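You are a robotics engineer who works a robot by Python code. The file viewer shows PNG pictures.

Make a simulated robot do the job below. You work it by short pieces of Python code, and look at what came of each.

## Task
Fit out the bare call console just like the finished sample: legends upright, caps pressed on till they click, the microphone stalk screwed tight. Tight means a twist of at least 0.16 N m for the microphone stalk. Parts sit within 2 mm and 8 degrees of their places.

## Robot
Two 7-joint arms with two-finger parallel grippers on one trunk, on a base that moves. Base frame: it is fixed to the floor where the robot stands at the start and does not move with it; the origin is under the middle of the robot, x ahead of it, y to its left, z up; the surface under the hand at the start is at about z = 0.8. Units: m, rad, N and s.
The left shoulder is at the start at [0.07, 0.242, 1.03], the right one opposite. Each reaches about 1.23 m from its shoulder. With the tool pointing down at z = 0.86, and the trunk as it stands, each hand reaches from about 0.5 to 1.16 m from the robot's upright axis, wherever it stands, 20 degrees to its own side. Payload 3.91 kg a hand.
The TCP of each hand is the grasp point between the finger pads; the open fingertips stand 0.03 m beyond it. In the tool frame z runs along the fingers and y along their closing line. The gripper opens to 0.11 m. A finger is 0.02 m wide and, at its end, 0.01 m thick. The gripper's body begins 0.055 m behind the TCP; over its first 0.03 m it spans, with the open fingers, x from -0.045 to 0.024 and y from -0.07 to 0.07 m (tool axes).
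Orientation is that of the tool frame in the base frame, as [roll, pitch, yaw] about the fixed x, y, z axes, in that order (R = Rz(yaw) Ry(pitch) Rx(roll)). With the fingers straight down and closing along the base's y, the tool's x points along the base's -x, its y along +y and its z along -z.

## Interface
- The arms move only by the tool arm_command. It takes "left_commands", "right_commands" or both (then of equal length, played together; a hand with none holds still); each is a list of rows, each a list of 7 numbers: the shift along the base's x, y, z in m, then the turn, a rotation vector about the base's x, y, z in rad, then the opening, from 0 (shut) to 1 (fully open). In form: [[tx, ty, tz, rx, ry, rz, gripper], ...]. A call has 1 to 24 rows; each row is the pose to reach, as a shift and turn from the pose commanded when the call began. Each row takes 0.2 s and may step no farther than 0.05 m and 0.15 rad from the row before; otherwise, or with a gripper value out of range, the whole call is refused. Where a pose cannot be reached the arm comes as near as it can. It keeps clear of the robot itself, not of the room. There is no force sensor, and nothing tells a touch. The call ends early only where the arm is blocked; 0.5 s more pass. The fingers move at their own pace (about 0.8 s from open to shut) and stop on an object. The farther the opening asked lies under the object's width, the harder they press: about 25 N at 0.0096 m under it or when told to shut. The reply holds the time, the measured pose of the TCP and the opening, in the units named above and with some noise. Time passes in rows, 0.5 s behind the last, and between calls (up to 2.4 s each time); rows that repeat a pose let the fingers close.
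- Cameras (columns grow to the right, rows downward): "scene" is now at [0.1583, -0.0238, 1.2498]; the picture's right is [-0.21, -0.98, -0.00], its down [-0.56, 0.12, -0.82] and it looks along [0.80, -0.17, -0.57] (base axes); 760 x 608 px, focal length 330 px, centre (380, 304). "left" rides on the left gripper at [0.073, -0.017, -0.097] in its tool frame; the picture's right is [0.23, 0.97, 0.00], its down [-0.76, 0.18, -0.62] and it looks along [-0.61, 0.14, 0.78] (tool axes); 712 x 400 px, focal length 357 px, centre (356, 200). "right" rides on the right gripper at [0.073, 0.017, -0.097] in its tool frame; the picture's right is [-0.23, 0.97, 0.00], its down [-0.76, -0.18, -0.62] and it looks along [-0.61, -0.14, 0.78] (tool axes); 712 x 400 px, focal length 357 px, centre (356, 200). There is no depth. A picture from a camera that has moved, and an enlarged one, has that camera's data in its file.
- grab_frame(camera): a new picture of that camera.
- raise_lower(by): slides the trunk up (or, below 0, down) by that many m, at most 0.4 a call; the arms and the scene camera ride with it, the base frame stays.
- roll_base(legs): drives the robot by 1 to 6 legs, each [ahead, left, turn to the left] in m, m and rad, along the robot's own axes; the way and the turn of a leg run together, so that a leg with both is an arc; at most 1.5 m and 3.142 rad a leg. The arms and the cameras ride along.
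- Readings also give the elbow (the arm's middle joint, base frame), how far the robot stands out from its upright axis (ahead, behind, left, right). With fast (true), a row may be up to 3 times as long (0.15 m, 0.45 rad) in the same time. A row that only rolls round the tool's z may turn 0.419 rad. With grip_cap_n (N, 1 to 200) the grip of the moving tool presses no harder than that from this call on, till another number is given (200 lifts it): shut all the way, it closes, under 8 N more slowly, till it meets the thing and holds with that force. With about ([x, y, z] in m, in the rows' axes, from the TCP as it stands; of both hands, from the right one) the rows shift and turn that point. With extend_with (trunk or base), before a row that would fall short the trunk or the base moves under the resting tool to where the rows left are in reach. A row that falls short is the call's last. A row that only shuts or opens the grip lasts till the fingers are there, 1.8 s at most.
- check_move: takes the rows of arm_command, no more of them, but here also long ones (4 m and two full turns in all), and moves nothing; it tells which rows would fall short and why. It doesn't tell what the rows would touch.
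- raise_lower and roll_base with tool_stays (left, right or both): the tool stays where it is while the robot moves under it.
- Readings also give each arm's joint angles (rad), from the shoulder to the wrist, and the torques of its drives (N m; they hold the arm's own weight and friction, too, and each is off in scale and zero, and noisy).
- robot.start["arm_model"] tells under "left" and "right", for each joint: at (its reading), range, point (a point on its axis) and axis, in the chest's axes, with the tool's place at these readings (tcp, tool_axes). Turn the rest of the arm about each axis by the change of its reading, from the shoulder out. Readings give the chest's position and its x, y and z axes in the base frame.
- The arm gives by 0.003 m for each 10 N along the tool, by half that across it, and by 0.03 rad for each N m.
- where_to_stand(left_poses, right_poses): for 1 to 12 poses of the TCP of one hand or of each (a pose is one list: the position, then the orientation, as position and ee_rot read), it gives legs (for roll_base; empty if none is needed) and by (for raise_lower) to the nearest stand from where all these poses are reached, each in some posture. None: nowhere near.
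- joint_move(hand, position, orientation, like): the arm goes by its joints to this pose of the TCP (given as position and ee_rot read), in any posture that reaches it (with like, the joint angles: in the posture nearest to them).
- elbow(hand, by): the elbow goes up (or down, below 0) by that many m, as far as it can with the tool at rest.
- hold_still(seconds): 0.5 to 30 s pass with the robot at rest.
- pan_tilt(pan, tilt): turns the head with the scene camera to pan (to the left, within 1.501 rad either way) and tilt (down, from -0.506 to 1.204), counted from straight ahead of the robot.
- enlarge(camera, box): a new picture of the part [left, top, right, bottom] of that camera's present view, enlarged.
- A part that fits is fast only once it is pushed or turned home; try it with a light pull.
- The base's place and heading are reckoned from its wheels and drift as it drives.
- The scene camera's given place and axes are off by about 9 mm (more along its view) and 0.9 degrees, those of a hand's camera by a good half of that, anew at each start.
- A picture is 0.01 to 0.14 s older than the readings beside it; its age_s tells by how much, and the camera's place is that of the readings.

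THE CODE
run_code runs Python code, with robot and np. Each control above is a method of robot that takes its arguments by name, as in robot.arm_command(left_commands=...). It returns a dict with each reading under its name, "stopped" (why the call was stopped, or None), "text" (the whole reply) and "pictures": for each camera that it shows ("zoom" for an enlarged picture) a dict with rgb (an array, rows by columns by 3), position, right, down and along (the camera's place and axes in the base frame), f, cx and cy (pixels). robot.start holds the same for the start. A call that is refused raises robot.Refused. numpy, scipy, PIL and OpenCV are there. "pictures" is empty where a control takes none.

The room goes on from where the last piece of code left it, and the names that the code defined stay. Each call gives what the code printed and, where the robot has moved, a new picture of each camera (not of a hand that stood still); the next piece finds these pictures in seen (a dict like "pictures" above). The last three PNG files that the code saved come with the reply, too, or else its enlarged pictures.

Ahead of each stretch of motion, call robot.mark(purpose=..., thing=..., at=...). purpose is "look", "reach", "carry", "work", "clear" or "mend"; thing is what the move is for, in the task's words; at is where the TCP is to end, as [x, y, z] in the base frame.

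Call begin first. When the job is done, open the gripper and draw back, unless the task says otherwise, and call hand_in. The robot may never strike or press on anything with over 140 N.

Request:
begin()

```text
The code runs in /workdir/runs/start0.
t: 0.0
left_position: [0.6387, 0.0581, 1.107]
left_ee_rot: [3.139, -0.001, 3.142]
left_grip_width: 0.11
left_joint angles: [1.653, 0.562, -1.112, 1.948, -1.311, 2.004, -1.682]
left_joint torques: [41.66, 0.17, 18.63, -3.33, -0.11, 0.04, 0.22]
left_elbow: [0.5424, 0.5025, 1.0858]
right_position: [0.685, -0.4562, 1.0485]
right_ee_rot: [3.141, -0.001, 3.142]
right_grip_width: 0.1101
right_joint angles: [1.482, 1.159, -1.031, 1.876, -1.468, 2.012, -2.412]
right_joint torques: [30.45, 3.74, 16.12, 0.08, 0.5, 0.41, 0.4]
right_elbow: [0.3199, -0.7263, 1.0278]
trunk travel left (down, up): [-0.475, 0.465]
robot x, y, heading: [-0.0015, 0.0005, 0.002]
stands out: [0.753, 0.27, 0.591, 0.821]
chest position: [0.0098, -0.0021, 1.029]
chest axes: [[1.0, 0.0, -0.0091], [0.0, 1.0, 0.0024], [0.0091, -0.0024, 1.0]]
head pan, tilt: [-0.211, 0.595]
at 0 s; pictures: scene, right, left
```

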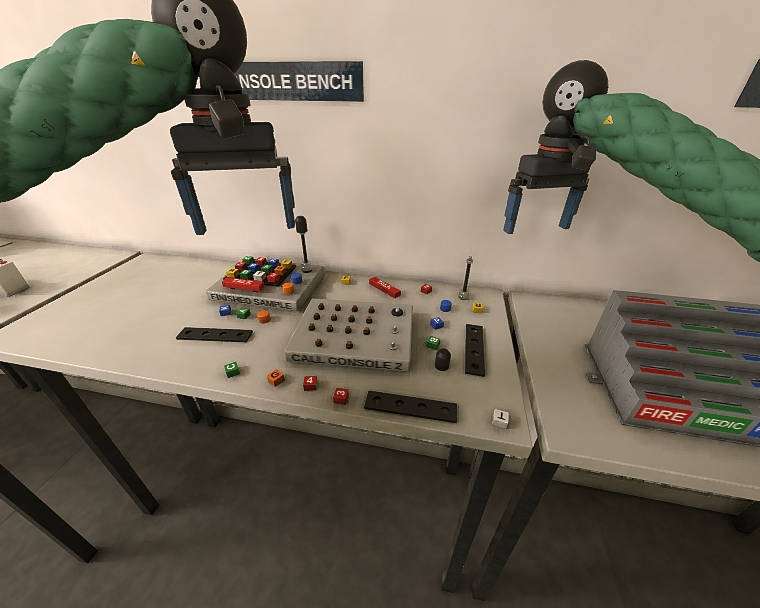

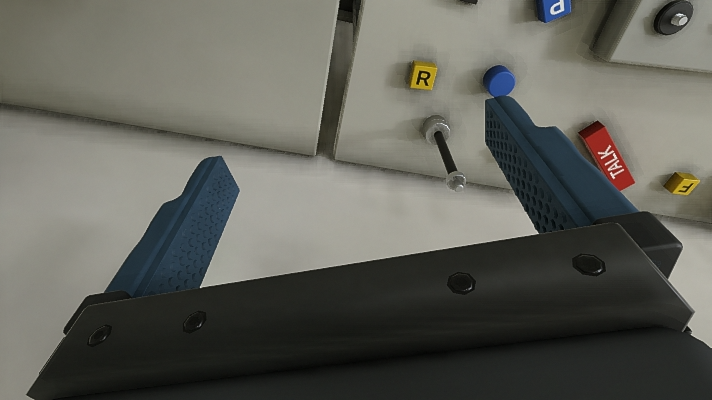

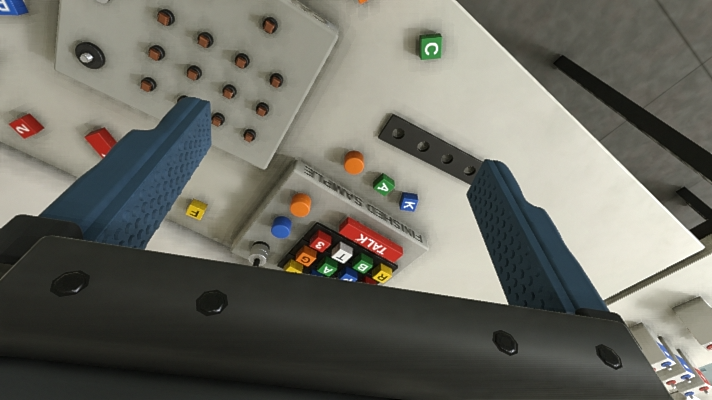

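```python
import os, pickle
from PIL import Image
print(robot.start.keys())
print(robot.start['arm_model'])
for k,p in robot.start['pictures'].items():
    print(k,{a:b for a,b in p.items() if a!='rgb'})
def save(p,name):
    Image.fromarray(p['rgb']).save(name)
r=robot.enlarge(camera='scene',box=[200,205,330,315]); zS=r['pictures']['zoom']; print({a:b for a,b in zS.items() if a!='rgb'}, zS['rgb'].shape)
r=robot.enlarge(camera='scene',box=[275,265,425,385]); zC=r['pictures']['zoom']
r=robot.enlarge(camera='scene',box=[380,245,530,385]); zR=r['pictures']['zoom']
```

```text
dict_keys(['stopped', 'text', 't', 'left_position', 'left_ee_rot', 'left_grip_width', 'left_joint angles', 'left_joint torques', 'left_elbow', 'right_position', 'right_ee_rot', 'right_grip_width', 'right_joint angles', 'right_joint torques', 'right_elbow', 'trunk travel left (down, up)', 'robot x, y, heading', 'stands out', 'chest position', 'chest axes', 'head pan, tilt', 'pictures', 'arm_model'])
{'left': {'at': [1.65195, 0.56182, -1.11177, 1.94744, -1.31127, 2.00364, -1.68337], 'range': [[-1.15192, 2.96706], [-0.40143, 2.56563], [-2.56563, 2.56563], [0.03491, 2.51327], [-2.86234, 2.86234], [-2.00713, 2.00713], [-3.00197, 3.00197]], 'point': [[0.0606, 0.1584, 0.0009], [0.0606, 0.245, 0.0007], [0.1974, 0.3315, 0.0129], [0.5326, 0.5051, 0.0593], [0.5829, 0.3693, 0.1364], [0.6151, 0.0636, 0.2805], [0.6161, 0.0634, 0.2255]], 'axis': [[0.0, -1.0, 0.0024], [-0.0902, 0.0024, 0.9959], [-0.8429, -0.5328, -0.075], [0.3159, -0.3771, -0.8706], [-0.0951, 0.9004, -0.4245], [0.9935, 0.1129, 0.0168], [-0.0174, 0.0037, 0.9998]], 'slides': [False, False, False, False, False, False, False], 'tcp': [0.6184, 0.0629, 0.0905], 'tool_axes': [[-0.9998, -0.0006, -0.0174], [-0.0005, 1.0, -0.0037], [0.0174, -0.0037, -0.9998]]},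 'right': {'at': [1.48231, 1.15872, -1.03166, 1.87588, -1.46852, 2.01289, -2.41257], 'range': [[-1.15192, 2.96706], [-0.40143, 2.56563], [-2.56563, 2.56563], [0.03491, 2.51327], [-2.86234, 2.86234], [-2.00713, 2.00713], [-3.00197, 3.00197]], 'point': [[0.0606, -0.1533, 0.0017], [0.0606, -0.24, 0.0019], [0.1254, -0.3887, -0.0029], [0.3071, -0.7228, 0.0026], [0.4369, -0.6549, 0.0763], [0.6632, -0.4498, 0.2245], [0.6641, -0.4501, 0.1695]], 'axis': [[0.0, -1.0, 0.0024], [-0.0794, -0.0024, -0.9968], [0.3992, -0.9164, -0.0295], [-0.4008, -0.2034, 0.8933], [0.6666, 0.6041, 0.4367], [-0.6661, 0.7457, -0.0148], [0.0172, -0.0045, -0.9998]], 'slides': [False, False, False, False, False, False, False], 'tcp': [0.6665, -0.4507, 0.0345], 'tool_axes': [[-0.9999, -0.0001, -0.0172], [-0.0001, 1.0, -0.0045], [0.0172, -0.0045, -0.9998]]}}
scene {'position': array([ 0.1583, -0.0238,  1.2498]), 'right': array([-2.090e-01, -9.779e-01, -5.000e-04]), 'down': array([-0.5557,  0.1192, -0.8228]), 'along': array([ 0.8047, -0.1717, -0.5683]), 'f': 329.5, 'cx': 380.0, 'cy': 304.0, 'age_s': 0.045}
right {'position': array([ 0.6125, -0.4383,  1.1469]), 'right': array([2.275e-01, 9.738e-01, 4.000e-04]), 'down': array([ 0.7622, -0.1783,  0.6223]), 'along': array([ 0.6061, -0.1413, -0.7828]), 'f': 356.8, 'cx': 356.0, 'cy': 200.0, 'age_s': 0.032}
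left {'position': array([0.5656, 0.041 , 1.2049]), 'right': array([-0.2279,  0.9737,  0.0031]), 'down': array([0.7626, 0.1765, 0.6223]), 'along': array([ 0.6054,  0.1442, -0.7828]), 'f': 356.8, 'cx': 356.0, 'cy': 200.0, 'age_s': 0.031}
{'position': array([ 0.1583, -0.0238,  1.2498]), 'right': array([-2.090e-01, -9.779e-01, -5.000e-04]), 'down': array([-0.5557,  0.1192, -0.8228]), 'along': array([ 0.8047, -0.1717, -0.5683]), 'f': 1821.5, 'cx': 1015.6, 'cy': 547.2, 'age_s': 0.045} (608, 760, 3)
at 0 s; pictures: 002_zoom.png, 003_zoom.png, 004_zoom.png
```

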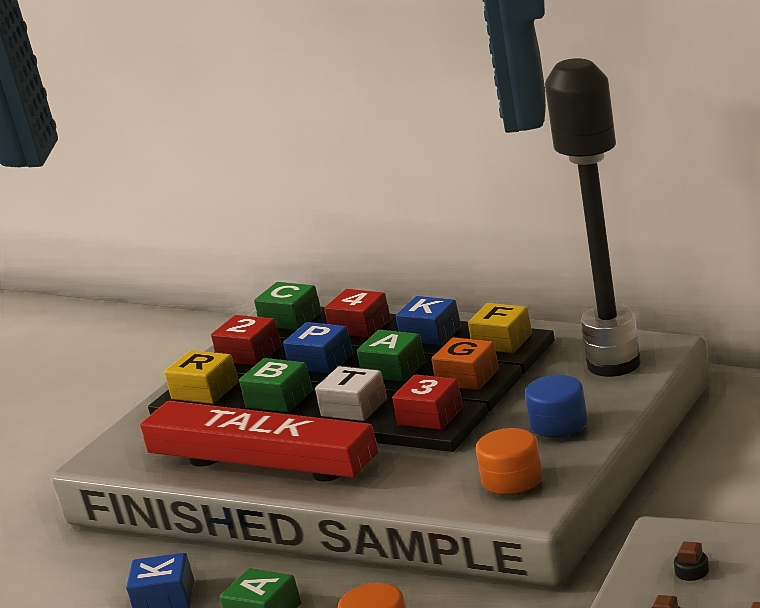

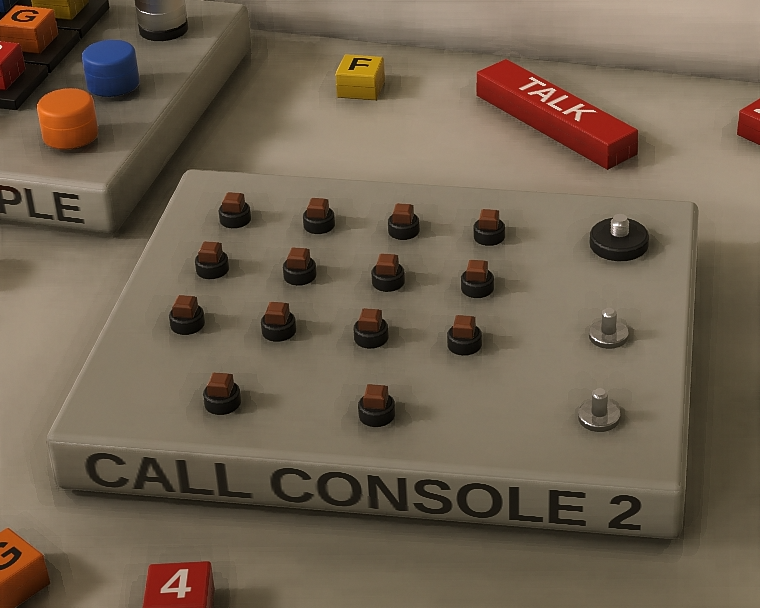

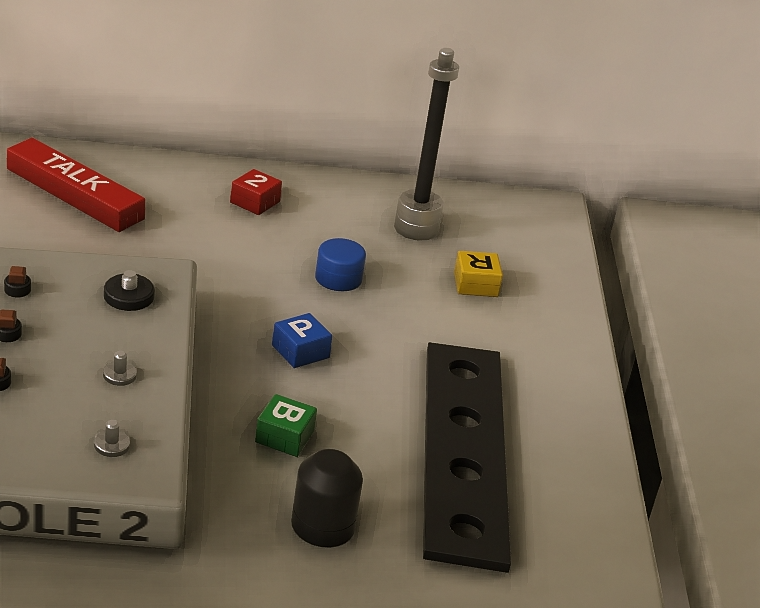

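```python
r=robot.enlarge(camera='scene',box=[165,280,295,384]); zL=r['pictures']['zoom']
r=robot.enlarge(camera='scene',box=[250,335,400,435]); zF=r['pictures']['zoom']
r=robot.enlarge(camera='scene',box=[355,345,525,465]); zF2=r['pictures']['zoom']
```

```text
at 0 s; pictures: 005_zoom.png, 006_zoom.png, 007_zoom.png
```

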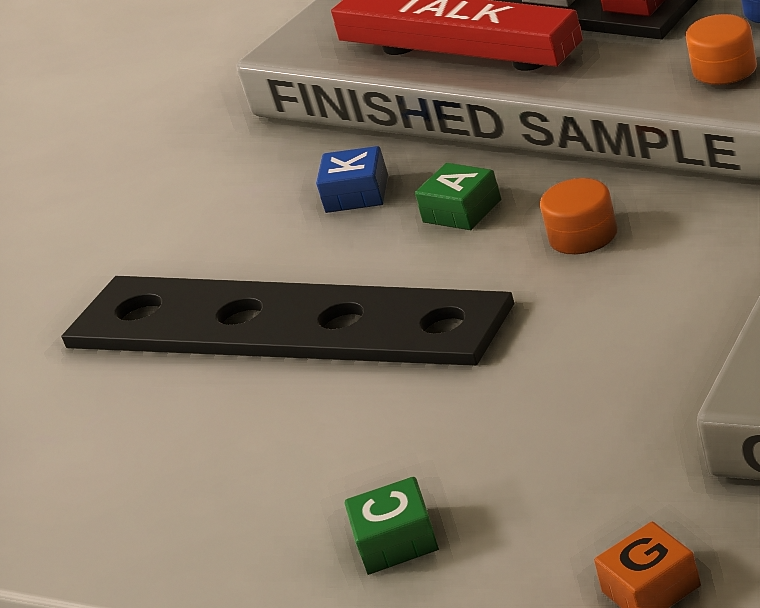

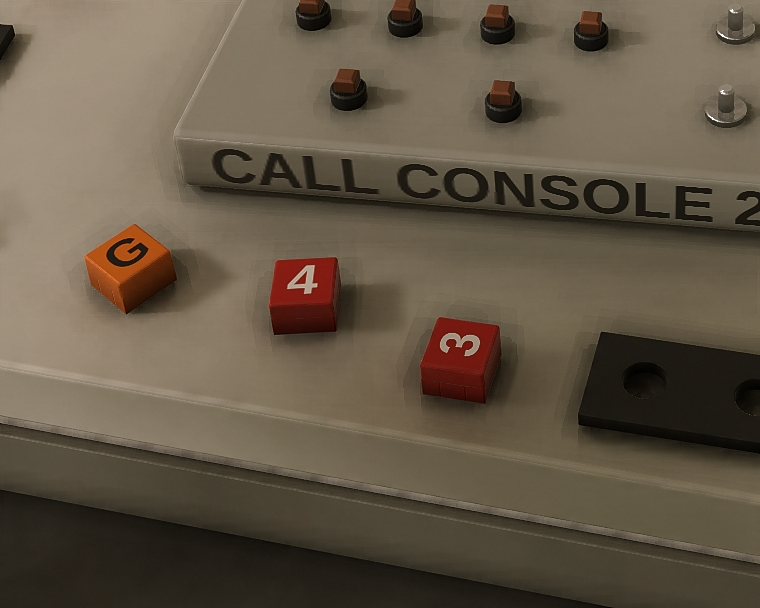

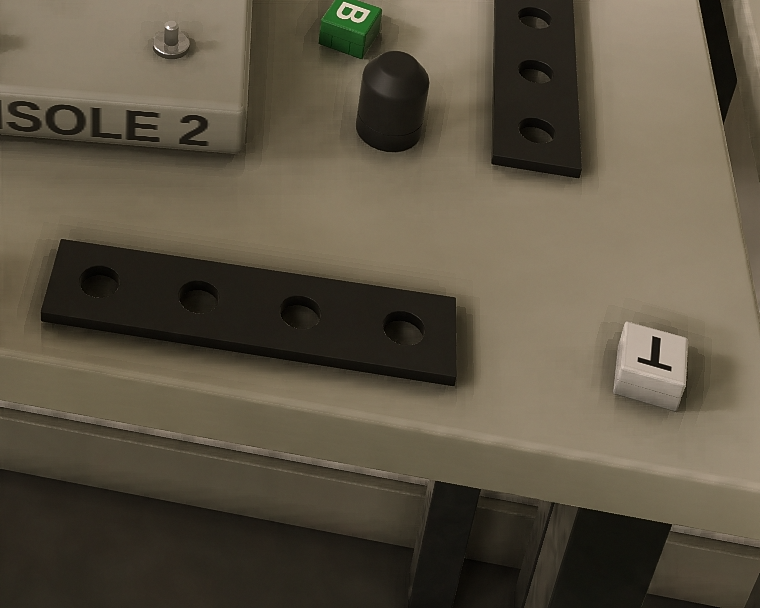

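```python
r=robot.enlarge(camera='left',box=[215,140,455,290]); lS=r['pictures']['zoom']
r=robot.enlarge(camera='left',box=[40,0,350,175]); lC=r['pictures']['zoom']
r=robot.enlarge(camera='right',box=[390,0,712,210]); rC=r['pictures']['zoom']
```

```text
at 0 s; pictures: 008_zoom.png, 009_zoom.png, 010_zoom.png
```

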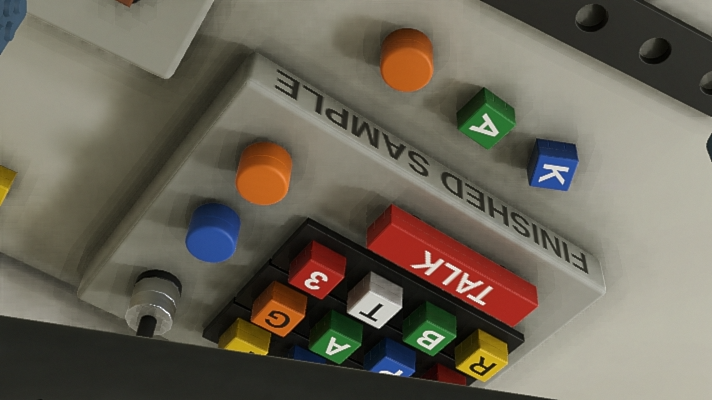

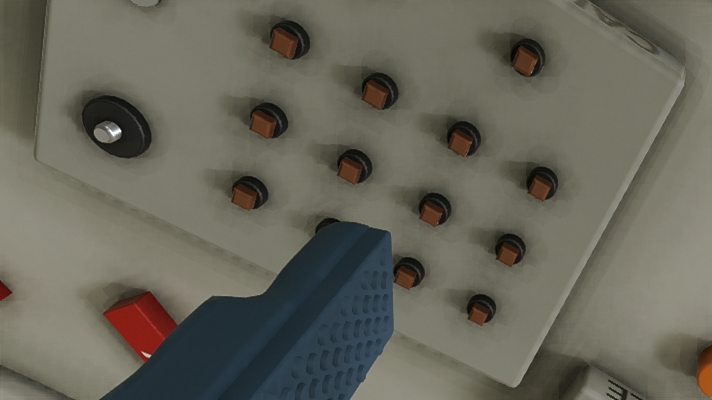

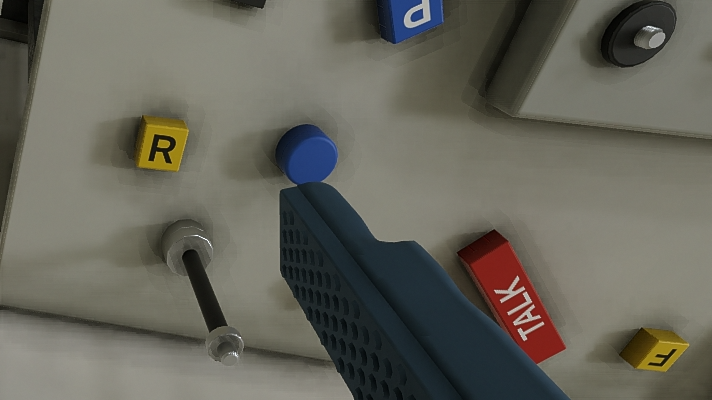

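```python
from scipy.spatial.transform import Rotation as Rot
import cv2
np.set_printoptions(precision=4,suppress=True,linewidth=160)
def ray(p,u,v):
    d=np.array(p['along'])+np.array(p['right'])*(u-p['cx'])/p['f']+np.array(p['down'])*(v-p['cy'])/p['f']
    return np.array(p['position']),d/np.linalg.norm(d)
def onz(p,u,v,z):
    o,d=ray(p,u,v); return o+d*(z-o[2])/d[2]
def proj(p,X):
    X=np.asarray(X,float); d=X-np.array(p['position'])
    z=d@np.array(p['along'])
    return np.stack([p['cx']+p['f']*(d@np.array(p['right']))/z,p['cy']+p['f']*(d@np.array(p['down']))/z],-1)
def tri(*obs):
    A=np.zeros((3,3));b=np.zeros(3);rs=[]
    for p,u,v in obs:
        o,d=ray(p,u,v);M=np.eye(3)-np.outer(d,d);A+=M;b+=M@o;rs.append((o,M))
    X=np.linalg.solve(A,b)
    return X,[round(float(np.linalg.norm(M@(X-o))),4) for o,M in rs]
print('stud top',tri((zC,619,218),(lC,104,132),(rC,655,39)))
print('stem b4',tri((zC,490,213),(lC,243,197)))
print('stem b1',tri((zC,233,197),(lC,479,316)))
print('stem f1',tri((zC,186,300),(lC,541,189)))
print('stem f4',tri((zC,464,320),(lC,284,44)))
print('F',tri((zC,360,63),(rC,661,356)))
print('R',tri((zR,479,262),(rC,161,149)))
print('blue knob',tri((zR,341,251),(rC,305,160)))
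print('stalk top',tri((zR,447,51),(rC,229,358)))
print('K',tri((zL,350,162),(lS,552,174)))
print('A',tri((zL,458,180),(lS,485,126)))
print('orange',tri((zL,576,196),(lS,407,67)))
print('sample 3',tri((zS,426,386),(lS,316,277)))
print('sample R',tri((zS,199,362),(lS,483,364)))
print('console corner BL',tri((zC,186,171),(lC,515,386)))
print('console corner BR',tri((zC,697,204),(lC,36,159),(rC,519,117)))
```

```text
stud top (array([ 0.7371, -0.1933,  0.8283]), [0.0078, 0.0072, 0.0013])
stem b4 (array([ 0.7516, -0.1369,  0.83  ]), [0.007, 0.007])
stem b1 (array([ 0.7937, -0.028 ,  0.8248]), [0.0073, 0.0073])
stem f1 (array([ 0.7196, -0.0035,  0.8255]), [0.0063, 0.0063])
stem f4 (array([ 0.68  , -0.1126,  0.8294]), [0.0067, 0.0067])
F (array([ 0.9636, -0.0979,  0.7868]), [0.001, 0.001])
R (array([ 0.7558, -0.3993,  0.7859]), [0.003, 0.003])
blue knob (array([ 0.7785, -0.325 ,  0.7884]), [0.003, 0.003])
stalk top (array([ 0.8217, -0.3912,  0.8877]), [0.0009, 0.0009])
K (array([0.8856, 0.2058, 0.7808]), [0.0055, 0.0055])
A (array([0.8582, 0.1581, 0.7843]), [0.0059, 0.0059])
orange (array([0.8239, 0.1066, 0.7937]), [0.0063, 0.0063])
sample 3 (array([0.9513, 0.0844, 0.8252]), [0.0073, 0.0073])
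sample R (array([1.0224, 0.2012, 0.8108]), [0.0053, 0.0053])
console corner BL (array([ 0.8445, -0.0082,  0.8088]), [0.0081, 0.0081])
console corner BR (array([ 0.7638, -0.2364,  0.8138]), [0.008, 0.0073, 0.0021])
at 0 s; pictures: none, as the robot has not moved
```

```python
for i in range(4):
    r=robot.grab_frame(camera='right')
    p=r['pictures']['right']
    print({k:v for k,v in r.items() if k!='pictures'}, p['position'],p['right'],p['along'])
r=robot.enlarge(camera='right',box=[150,130,290,250]); rf1=r['pictures']['zoom']
r=robot.enlarge(camera='right',box=[460,80,600,200]); rf2=r['pictures']['zoom']
r=robot.enlarge(camera='scene',box=[490,150,610,246]); sf=r['pictures']['zoom']
```

```text
{'stopped': None, 'text': 'taken', 'taken': ''} [ 0.6125 -0.4383  1.1469] [0.2275 0.9738 0.0004] [ 0.6061 -0.1413 -0.7828]
{'stopped': None, 'text': 'taken', 'taken': ''} [ 0.6125 -0.4383  1.1469] [0.2275 0.9738 0.0004] [ 0.6061 -0.1413 -0.7828]
{'stopped': None, 'text': 'taken', 'taken': ''} [ 0.6125 -0.4383  1.1469] [0.2275 0.9738 0.0004] [ 0.6061 -0.1413 -0.7828]
{'stopped': None, 'text': 'taken', 'taken': ''} [ 0.6125 -0.4383  1.1469] [0.2275 0.9738 0.0004] [ 0.6061 -0.1413 -0.7828]
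at 0 s; pictures: 015_zoom.png, 016_zoom.png, 017_zoom.png
```

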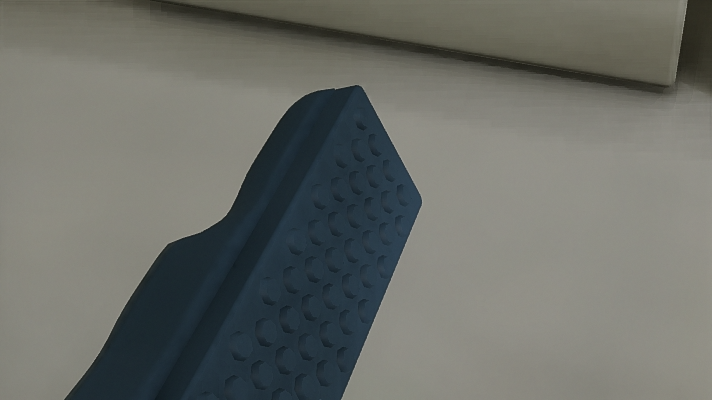

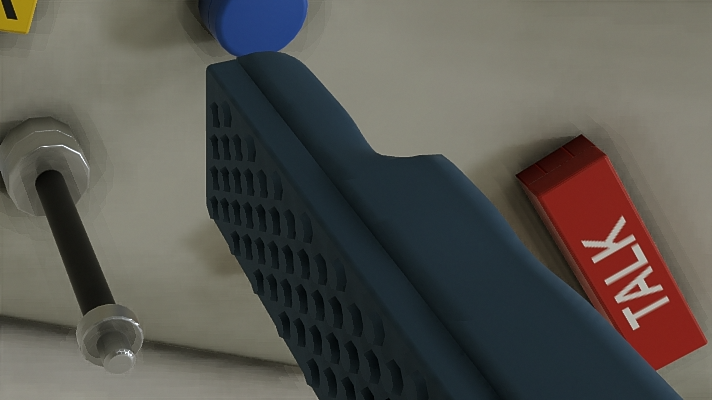

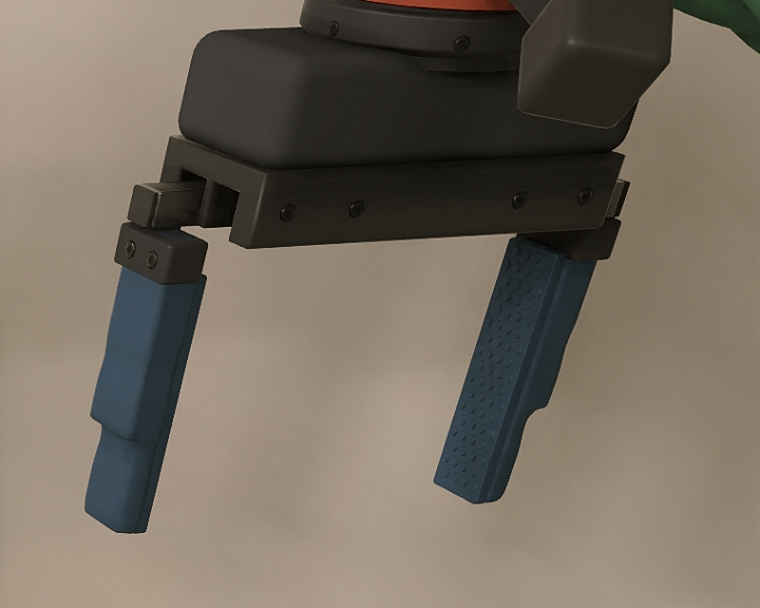

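```python
from PIL import ImageDraw
def pose_of(r,h):
    return np.array(r[h+'_position']),Rot.from_euler('xyz',r[h+'_ee_rot']).as_matrix()
def zoom_at(cam,u,v,w):
    asp=608/760 if cam=='scene' else 400/712
    W,H=(760,608) if cam=='scene' else (712,400)
    h=w*asp
    l=min(max(u-w/2,0),W-w);t=min(max(v-h/2,0),H-h)
    return robot.enlarge(camera=cam,box=[int(round(l)),int(round(t)),int(round(l+w)),int(round(t+h))])['pictures']['zoom']
def grid(ims,name,cols=2):
    ims=[i['rgb'] if isinstance(i,dict) else i for i in ims]
    h=max(i.shape[0] for i in ims);w=max(i.shape[1] for i in ims)
    rows=(len(ims)+cols-1)//cols
    G=np.zeros((rows*h,cols*w,3),np.uint8)
    for k,i in enumerate(ims):
        G[(k//cols)*h:(k//cols)*h+i.shape[0],(k%cols)*w:(k%cols)*w+i.shape[1]]=i
    Image.fromarray(G).save(name)
def bright(p,g=0.6):
    a=p['rgb'] if isinstance(p,dict) else p
    return (255*(a/255.)**g).astype(np.uint8)
S0=robot.start
fz={}
fz['r-']=zoom_at('right',230,175,120); fz['r+']=zoom_at('right',490,120,120)
fz['l-']=zoom_at('left',205,120,120); fz['l+']=zoom_at('left',478,178,120)
for k in fz:
    h='right' if k[0]=='r' else 'left'
    P,R=pose_of(S0,h); s=1 if k[1]=='+' else -1
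    print(k,[proj(fz[k],P+R@np.array([x,s*0.055,0.03])) for x in (0.01,-0.01)])
grid([bright(fz['r-']),bright(fz['r+'])],'a.png',1)
grid([bright(fz['l-']),bright(fz['l+'])],'b.png',1)
sl=zoom_at('scene',248,205,128)
for h,z in (('right',sf),('left',sl)):
    P,R=pose_of(S0,h)
    for s in (1,-1):
        print(h,s,[proj(z,P+R@np.array([x,s*0.055,0.03])) for x in (0.01,-0.01)])
grid([bright(sl),bright(sf)],'c.png',1)
```

```text
r- [array([295.3376,  74.8294]), array([415.322 , 294.1194])]
r+ [array([361.0459,  57.1502]), array([360.6286, 328.5424])]
l- [array([429.5686,  67.0203]), array([431.8223, 337.9387])]
l+ [array([422.5823,  65.5373]), array([303.988 , 284.5054])]
right 1 [array([194.0565, 491.6706]), array([157.3005, 467.1968])]
right -1 [array([523.0944, 462.925 ]), array([479.226 , 439.8838])]
left 1 [array([161.1804, 447.0232]), array([178.1278, 416.0124])]
left -1 [array([647.4376, 411.5341]), array([647.6852, 382.9058])]
at 0 s; pictures: a.png, b.png, c.png
```

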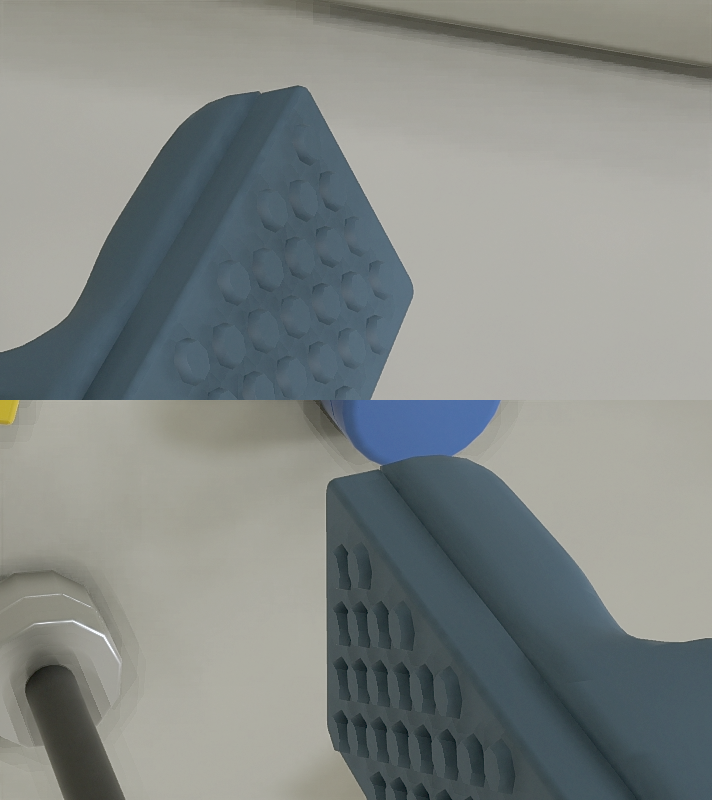

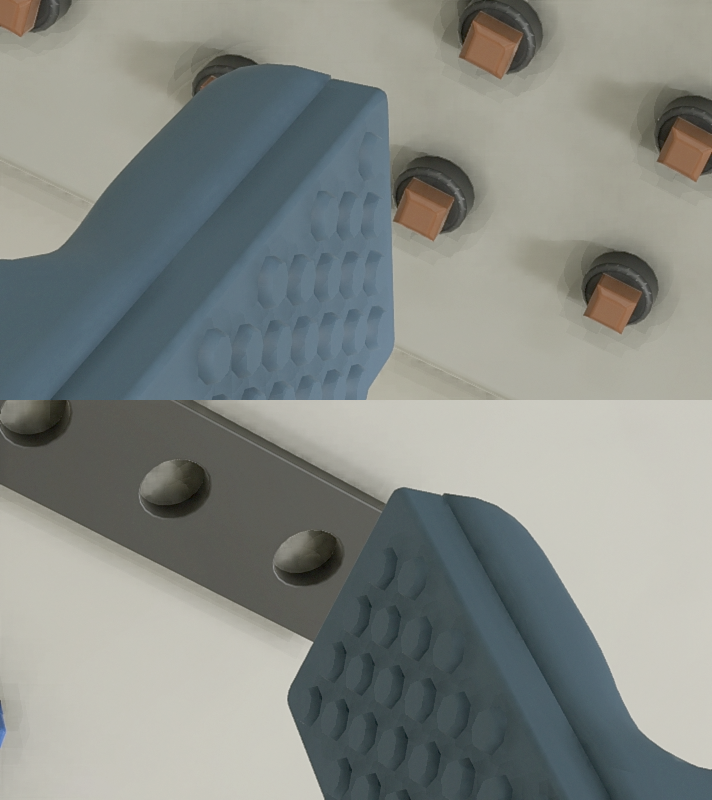

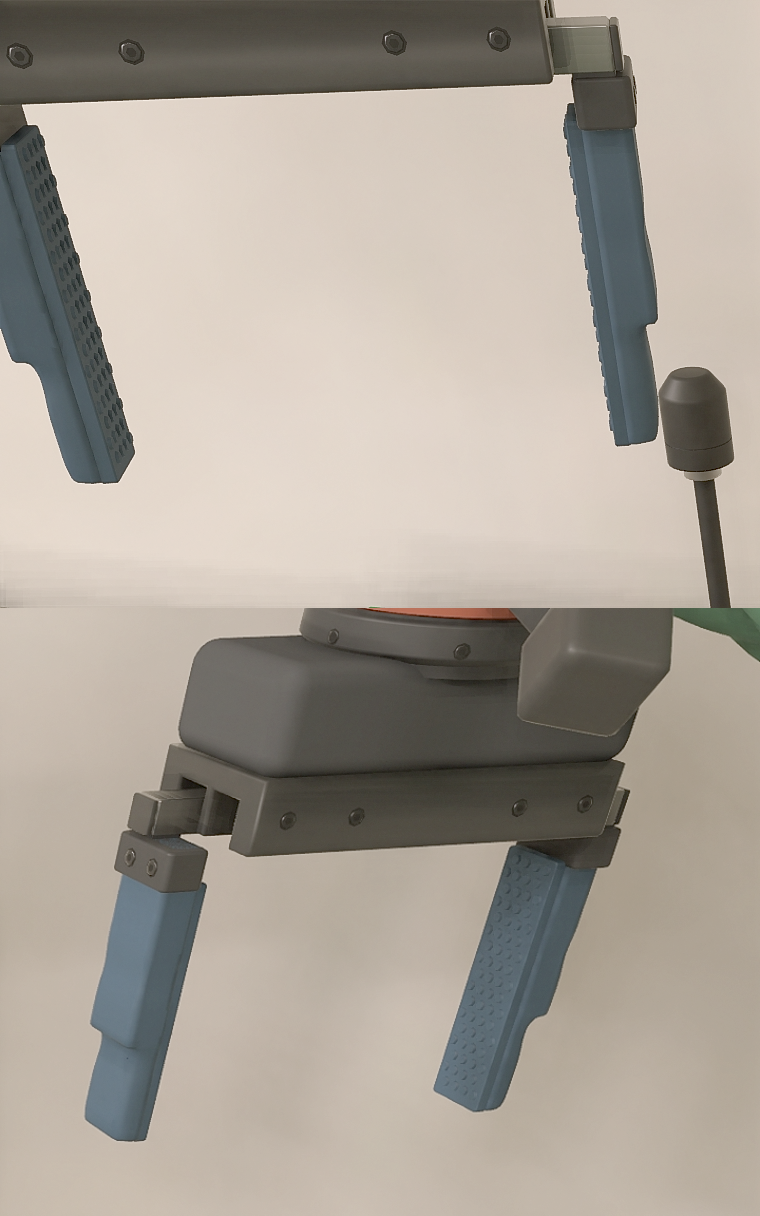

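```python
from scipy.optimize import least_squares
CAMS=['scene','left','right']
CAL={c:np.zeros(6) for c in CAMS}
def cam_axes(p):
    M=np.stack([p['right'],p['down'],p['along']],1).astype(float)
    U,_,Vt=np.linalg.svd(M); return U@Vt
def fix(p,cam,cal=None,extra=None):
    c=CAL[cam] if cal is None else cal
    M=cam_axes(p); o=np.array(p['position'])+M@c[:3]; M=M@Rot.from_rotvec(c[3:]).as_matrix()
    if extra is not None:
        o=o+extra[:3]; M=Rot.from_rotvec(extra[3:]).as_matrix()@M
    q=dict(p); q.update(position=o,right=M[:,0],down=M[:,1],along=M[:,2]); return q
OBS=[]   # (pic,cam,name,u,v,sigma_px)
FOBS=[]  # (pic,cam,P,R,width,sx,sy,u,v,sigma)
def add(name,*obs,s=2.0):
    for p,c,u,v in obs: OBS.append((p,c,name,u,v,s))
def addf(p,cam,r,h,sx,sy,u,v,s=3.0):
    P,R=pose_of(r,h); FOBS.append((p,cam,P,R,r[h+'_grip_width'],sx,sy,u,v,s))
addf(fz['r-'],'right',S0,'right',1,-1,302,84);addf(fz['r-'],'right',S0,'right',-1,-1,415,291)
addf(fz['r+'],'right',S0,'right',1,1,326,81);addf(fz['r+'],'right',S0,'right',-1,1,328,338,6)
addf(fz['l-'],'left',S0,'left',1,-1,387,89);addf(fz['l-'],'left',S0,'left',-1,-1,395,348,6)
addf(fz['l+'],'left',S0,'left',1,1,399,85);addf(fz['l+'],'left',S0,'left',-1,1,286,298)
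addf(sl,'scene',S0,'left',1,1,118,484);addf(sl,'scene',S0,'left',-1,1,135,453);addf(sl,'scene',S0,'left',1,-1,615,446)
addf(sf,'scene',S0,'right',1,1,147,533);addf(sf,'scene',S0,'right',1,-1,477,504);addf(sf,'scene',S0,'right',-1,-1,433,482)
s,l,rr='scene','left','right'
add('stud',(zC,s,619,218),(lC,l,104,132),(rC,rr,655,39))
add('b4',(zC,s,490,213),(lC,l,243,197));add('b1',(zC,s,233,197),(lC,l,479,316))
add('f1',(zC,s,186,300),(lC,l,541,189));add('f4',(zC,s,464,320),(lC,l,284,44))
add('F',(zC,s,360,63),(rC,rr,661,356));add('R',(zR,s,479,262),(rC,rr,161,149))
add('blue',(zR,s,341,251),(rC,rr,305,160));add('stalktop',(zR,s,447,51),(rC,rr,229,358))
add('K',(zL,s,350,162),(lS,l,552,174));add('A',(zL,s,458,180),(lS,l,485,126));add('orange',(zL,s,576,196),(lS,l,407,67))
add('s3',(zS,s,426,386),(lS,l,316,277));add('sR',(zS,s,199,362),(lS,l,483,364))
def BA(verbose=True):
    names=sorted(set(o[2] for o in OBS))
    X0=[]
    for n in names:
        X0.append(tri(*[(fix(o[0],o[1]),o[3],o[4]) for o in OBS if o[2]==n])[0])
    x0=np.concatenate([CAL[c] for c in CAMS]+[[0.01,0,0.03]]+X0)
    def res(x,det=False):
        cal={c:x[6*i:6*i+6] for i,c in enumerate(CAMS)}; a,b,tz=x[18:21]
        X=dict(zip(names,x[21:].reshape(-1,3))); out=[];cache={}
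        def fx(p,c):
            if id(p) not in cache: cache[id(p)]=fix(p,c,cal[c])
            return cache[id(p)]
        for p,c,n,u,v,sg in OBS: out.append((proj(fx(p,c),X[n])-[u,v])/sg)
        for p,c,P,R,w,sx,sy,u,v,sg in FOBS: out.append((proj(fx(p,c),P+R@np.array([sx*a,sy*(w/2+b),tz]))-[u,v])/sg)
        if det: return out,X
        for c in CAMS:
            k=1 if c=='scene' else 0.6
            out.append(cal[c]/(k*np.array([.006,.006,.009,.012,.012,.012])))
        out.append([(a-0.01)/0.0005,b/0.0005,(tz-0.03)/0.0005])
        return np.concatenate(out)
    sol=least_squares(res,x0,x_scale=0.001)
    for i,c in enumerate(CAMS): CAL[c]=sol.x[6*i:6*i+6]
    out,X=res(sol.x,True)
    sd=np.sqrt(np.diag(np.linalg.inv(sol.jac.T@sol.jac)))
    if verbose:
        for i,c in enumerate(CAMS): print(c,CAL[c],sd[6*i:6*i+6])
        print('finger',sol.x[18:21],'rms',np.sqrt(np.mean(np.concatenate(out)**2)))
        for n in names: print(n,X[n],[np.round(out[i],1).tolist() for i,o in enumerate(OBS) if o[2]==n])
        print(np.round(out[len(OBS):],1).tolist())
    return X
X=BA()
```

```text
scene [ 0.0028 -0.0063 -0.0015  0.0059  0.0132 -0.002 ] [0.0021 0.0029 0.0012 0.0052 0.003  0.0021]
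left [ 0.0042 -0.0011 -0.0004 -0.0001 -0.0129 -0.0017] [0.0005 0.0008 0.0009 0.0045 0.0029 0.0018]
right [ 0.0007 -0.0001 -0.0055 -0.0021  0.002  -0.0017] [0.0009 0.0009 0.001  0.0053 0.0051 0.0021]
finger [0.0098 0.0007 0.0301] rms 0.29624971213399265
A [0.8439 0.1444 0.8043] [[0.1, -0.0], [0.1, 0.0]]
F [ 0.9437 -0.1114  0.8091] [[-0.2, -0.4], [-0.2, -0.4]]
K [0.8676 0.189  0.8033] [[0.1, 0.0], [0.2, 0.0]]
R [ 0.743  -0.4016  0.8103] [[-0.0, -0.0], [-0.0, -0.0]]
b1 [ 0.7895 -0.035   0.835 ] [[0.1, -0.1], [0.1, -0.0]]
b4 [ 0.7504 -0.1438  0.837 ] [[-0.3, 0.2], [-0.3, 0.1]]
blue [ 0.7655 -0.3304  0.8116] [[0.8, 0.8], [0.7, 0.7]]
f1 [ 0.716  -0.0102  0.8364] [[-0.5, 0.2], [-0.7, 0.1]]
f4 [ 0.6786 -0.1185  0.837 ] [[-0.5, 0.3], [-0.5, 0.2]]
orange [0.8134 0.0959 0.8107] [[0.0, -0.0], [0.1, 0.0]]
s3 [0.9352 0.0736 0.8426] [[0.3, -0.1], [0.4, -0.0]]
sR [0.9898 0.1812 0.8378] [[-0.3, 0.0], [-0.4, -0.1]]
stalktop [ 0.8029 -0.3931  0.9108] [[-0.1, -0.1], [-0.1, -0.1]]
stud [ 0.732  -0.1976  0.8394] [[0.1, 0.0], [0.1, -0.1], [0.1, 0.1]]
[[-0.0, 0.1], [-0.1, 0.1], [0.0, -0.0], [-0.1, -0.5], [0.3, -0.4], [0.1, 0.2], [-0.0, 0.1], [-0.0, 0.1], [0.3, -0.4], [0.4, -0.4], [-0.2, 0.8], [0.2, -0.5], [-0.5, -0.1], [0.2, -0.4]]
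at 0 s; pictures: none, as the robot has not moved
```

```python
def look(cam,Xp,w=None,base=None):
    "enlarged, calibrated picture round a 3D point"
    b=fix(robot.grab_frame(camera=cam)['pictures'][cam],cam)
    u,v=proj(b,Xp)
    z=zoom_at(cam,u,v,w or (128 if cam=='scene' else 120))
    q=fix(z,cam); q['raw']=z; q['cam']=cam
    return q
def rect(p,c,yaw,hw,hh,ppm,g=0.7):
    "top view on plane z=c[2]; up = direction yaw; returns image and pixel->world function"
    W,H=int(2*hw*ppm),int(2*hh*ppm)
    ex=np.array([np.cos(yaw),np.sin(yaw),0]);ey=np.array([-np.sin(yaw),np.cos(yaw),0])
    uu,vv=np.meshgrid(np.arange(W),np.arange(H))
    Xw=np.array(c)+((H/2-vv)/ppm)[...,None]*ex+((W/2-uu)/ppm)[...,None]*ey
    uv=proj(p,Xw).astype(np.float32)-0.5
    im=cv2.remap(bright(p,g),uv[...,0],uv[...,1],cv2.INTER_LINEAR)
    ok=(uv[...,0]>=0)&(uv[...,0]<p['rgb'].shape[1]-1)&(uv[...,1]>=0)&(uv[...,1]<p['rgb'].shape[0]-1)
    return im,ok,(lambda u,v: np.array(c)+(H/2-v)/ppm*ex+(W/2-u)/ppm*ey)
tiles=[]
for u in range(220,540,110):
    for v in (270,345,420):
        tiles.append(fix(zoom_at('scene',u+10,v,128),'scene'))
tiles.append(fix(zoom_at('scene',500,410,128),'scene'))
def mosaic(c,yaw,hw,hh,ppm):
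    out=None
    for t in tiles:
        im,ok,f=rect(t,c,yaw,hw,hh,ppm)
        if out is None: out=np.zeros_like(im)
        out[ok]=im[ok]
    return out,f
M,fM=mosaic([0.75,-0.08,0.810],0,0.42,0.36,1600)
Image.fromarray(M).save('map.png');print(M.shape)
```

```text
(1152, 1344, 3)
at 0 s; pictures: map.png
```

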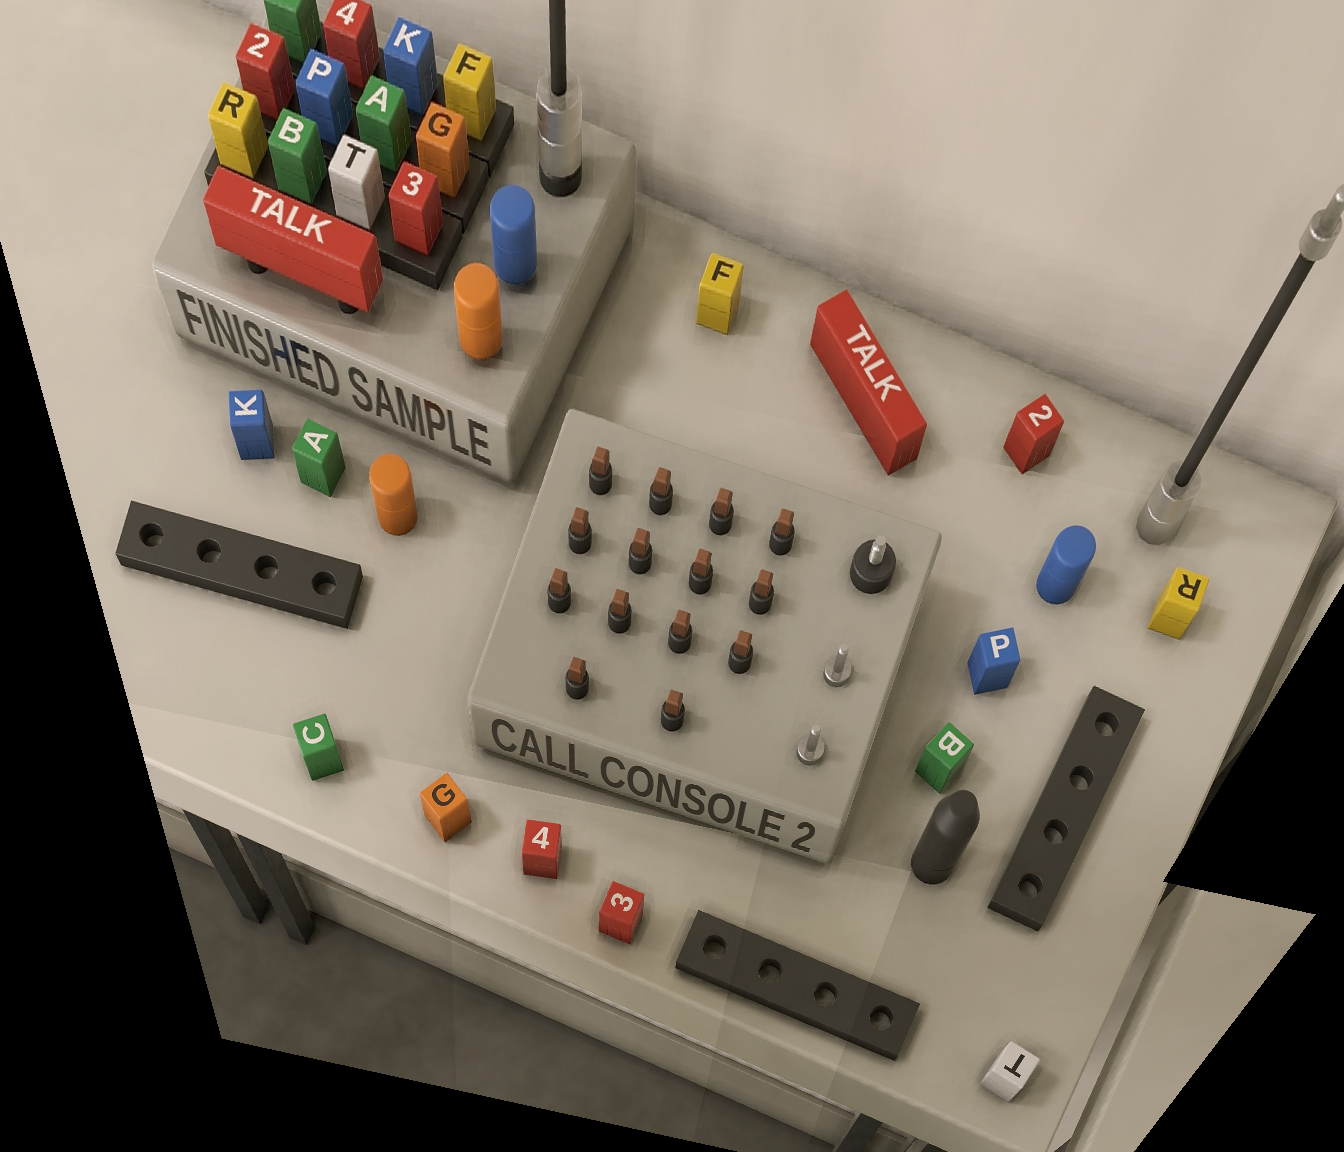

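```python
z1=look('scene',[0.80,-0.393,0.85]); z2=look('scene',[0.99,0.02,0.87]);
z3=fix(zoom_at('scene',560,490,250),'scene'); z4=look('scene',[0.68,-0.13,0.82])
grid([bright(z1),bright(z2),bright(z3,0.45),bright(z4)],'a.png')
w1=fix(zoom_at('right',350,130,300),'right'); w2=fix(zoom_at('left',200,200,200),'left')
grid([bright(w1),bright(w2)],'b.png',1)
```

```text
at 0 s; pictures: a.png, b.png
```

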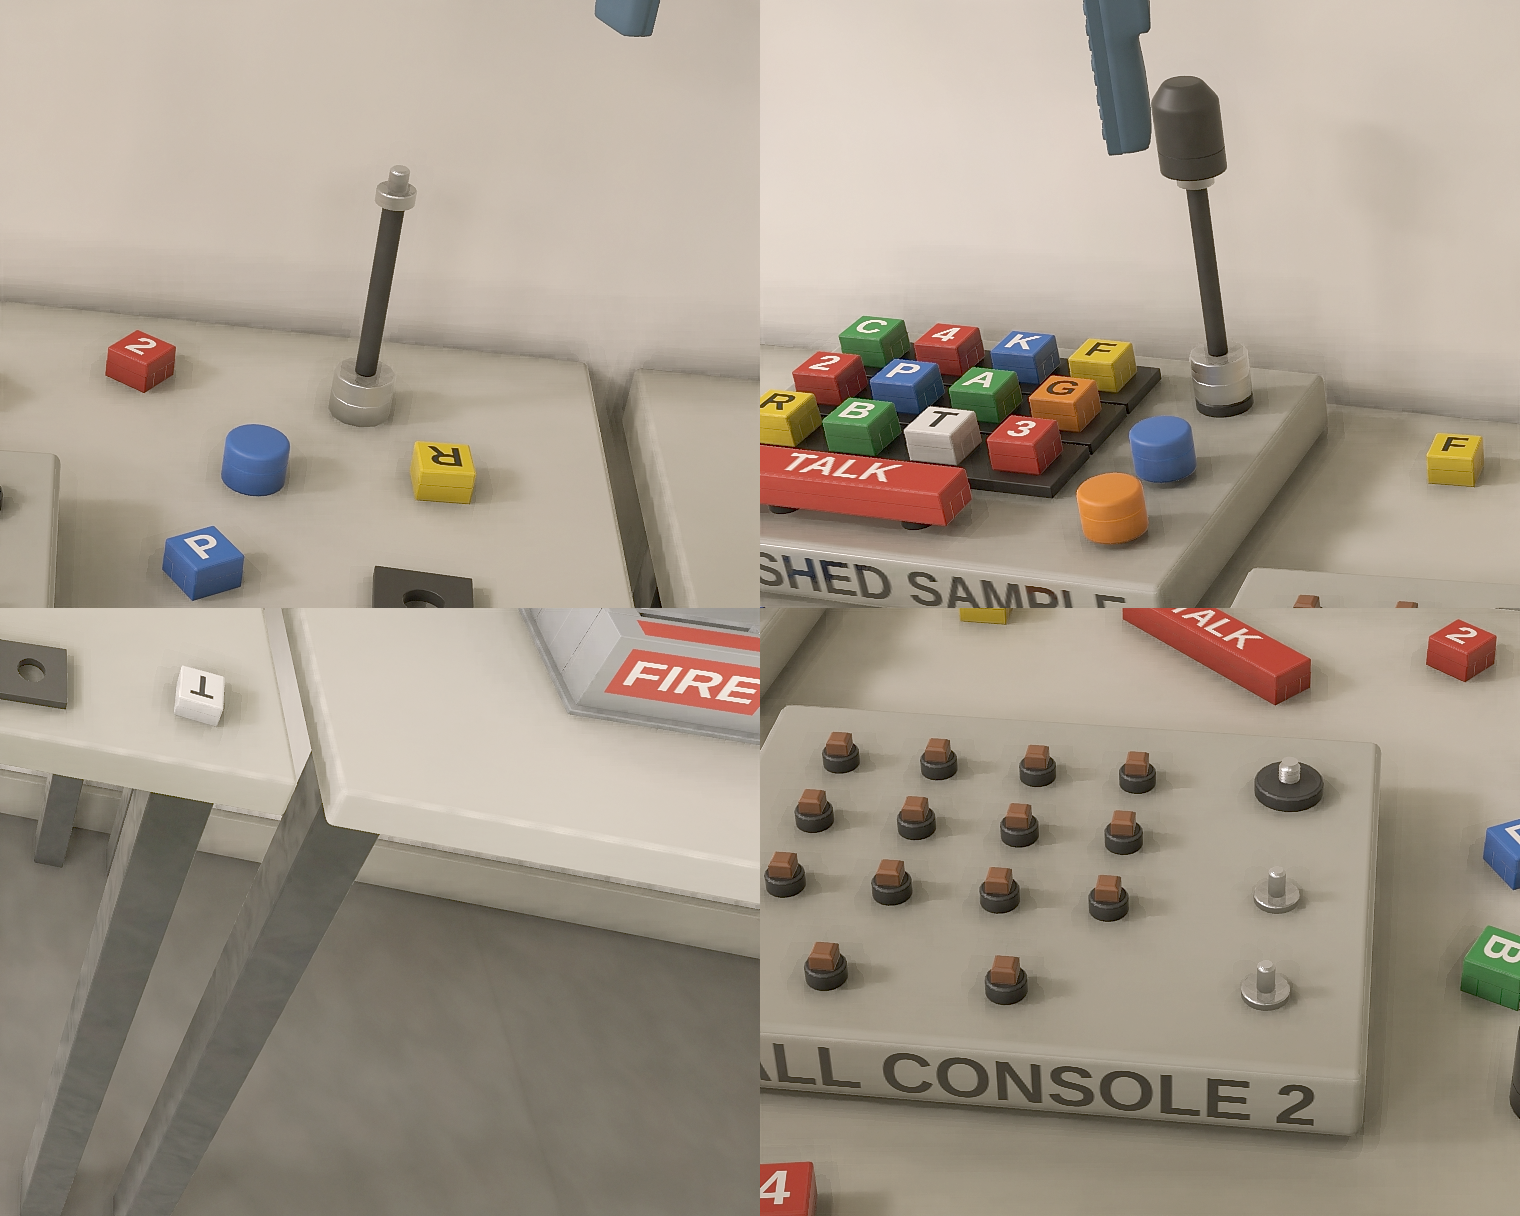

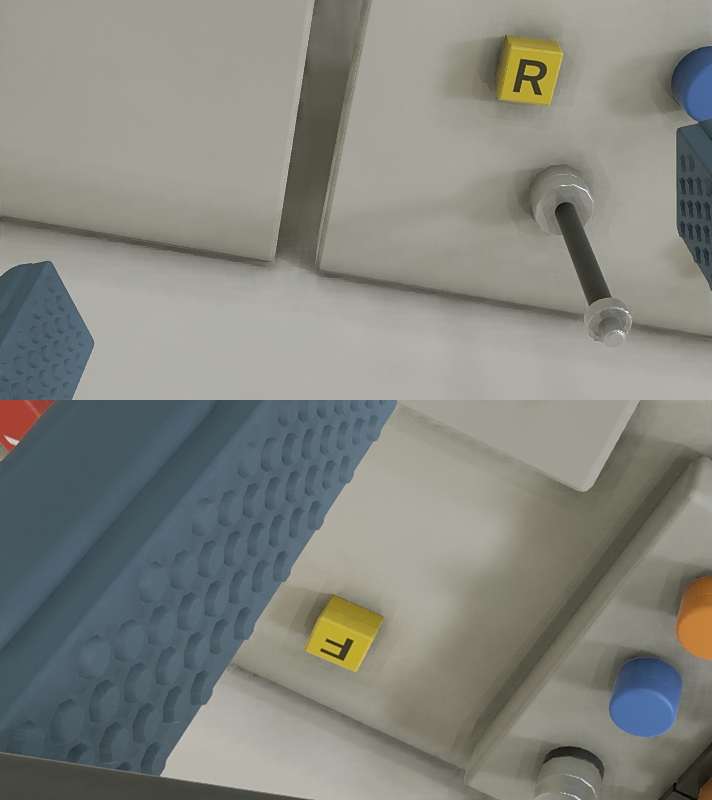

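```python
print('table corner',tri((z1,586,362),(w1,318,273)))
zt=0.796
e1=onz(w1,318,273,zt);e2=onz(w2,240,268,zt);print(e1,e2,np.degrees(np.arctan2(*(e2-e1)[[1,0]]))-90)
n=np.array([(e2-e1)[1],-(e2-e1)[0],0]);n/=np.linalg.norm(n);print('n',n,'edge',n@e1)
for u,v in ((355,273),(758,350),(200,244),(0,210)):
    p=onz(z3,u,v,0);print('skirt',p,n@p)
for k in ('F','stalktop','R','blue'): print(k,n@X[k])
def height(p,xy,u,v):
    o,d=ray(p,u,v); t=((np.array(xy[:2])-o[:2])@d[:2])/(d[:2]@d[:2]); return (o+t*d)[2]
# cap P front corner
a=onz(z1,193,573,0.8103);print('cap bottom',height(z1,a,194,600))
print('cap P top',[onz(z1,u,v,0.8103) for u,v in((193,573),(165,544),(213,526),(243,553))])
st=X['stalktop']
print('stalk',[height(z1,st,u,v) for u,v in((399,170),(396,191),(395,199),(364,376),(361,406))])
d=np.linalg.norm(st-z1['position'])
def width(p,Xp,npx): return npx*((np.array(Xp)-p['position'])@p['along'])/p['f']
print('collar',width(z1,st,40),'pin',width(z1,st,21),'rod',width(z1,st-[0,0,.05],23),'nut',width(z1,st-[0,0,.1],62),'knob',width(z1,X['blue'],66))
print('stem w',width(z4,X['f4'],24),'collar',width(z4,X['f4'],40),'stud',width(z4,X['stud'],21),'base',width(z4,X['stud'],68),'shaft',width(z4,X['f4'],18))
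print('stem heights',[height(z4,X['f4'],u,v) for u,v in((348,273),(348,289),(348,300))])
print('stud heights',[height(z4,X['stud'],u,v) for u,v in((530,154),(529,172),(528,181))])
```

```text
table corner (array([ 0.8228, -0.5135,  0.7935]), [0.0013, 0.0013])
[ 0.8225 -0.5121  0.796 ] [ 0.9837 -0.1603  0.796 ] -24.61469982718215
n [ 0.9091 -0.4165  0.    ] edge 0.9610502598872923
skirt [ 0.659  -0.8209  0.    ] 0.941037517062072
skirt [ 0.4763 -1.2305  0.    ] 0.9456010705847062
skirt [ 0.7345 -0.6495  0.    ] 0.9382925226765462
skirt [ 0.8327 -0.4146  0.    ] 0.9297722115644084
F 0.9043045461395207
stalktop 0.8936449813619842
R 0.8427560799972842
blue 0.8335503695919846
cap bottom 0.7977459655149997
cap P top [array([ 0.6914, -0.2746,  0.8103]), array([ 0.7105, -0.2705,  0.8103]), array([ 0.7176, -0.2926,  0.8103]), array([ 0.6991, -0.2975,  0.8103])]
stalk [np.float64(0.9104955176188305), np.float64(0.9011937829947199), np.float64(0.8976264900129144), np.float64(0.8131532958582015), np.float64(0.7980020706201436)]
collar 0.016033528811843455 pin 0.008417602626217813 rod 0.009552334227392767 nut 0.026647571393673214 knob 0.026937641537746224
stem w 0.008271237143874973 collar 0.013785395239791621 stud 0.00784509450834058 base 0.025403163169864733 shaft 0.00620342785790623
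stem heights [np.float64(0.8371628265445298), np.float64(0.8300973570222043), np.float64(0.8251910446128639)]
stud heights [np.float64(0.8392603616185884), np.float64(0.8309950898165628), np.float64(0.8268114079844809)]
at 0 s; pictures: none, as the robot has not moved
```

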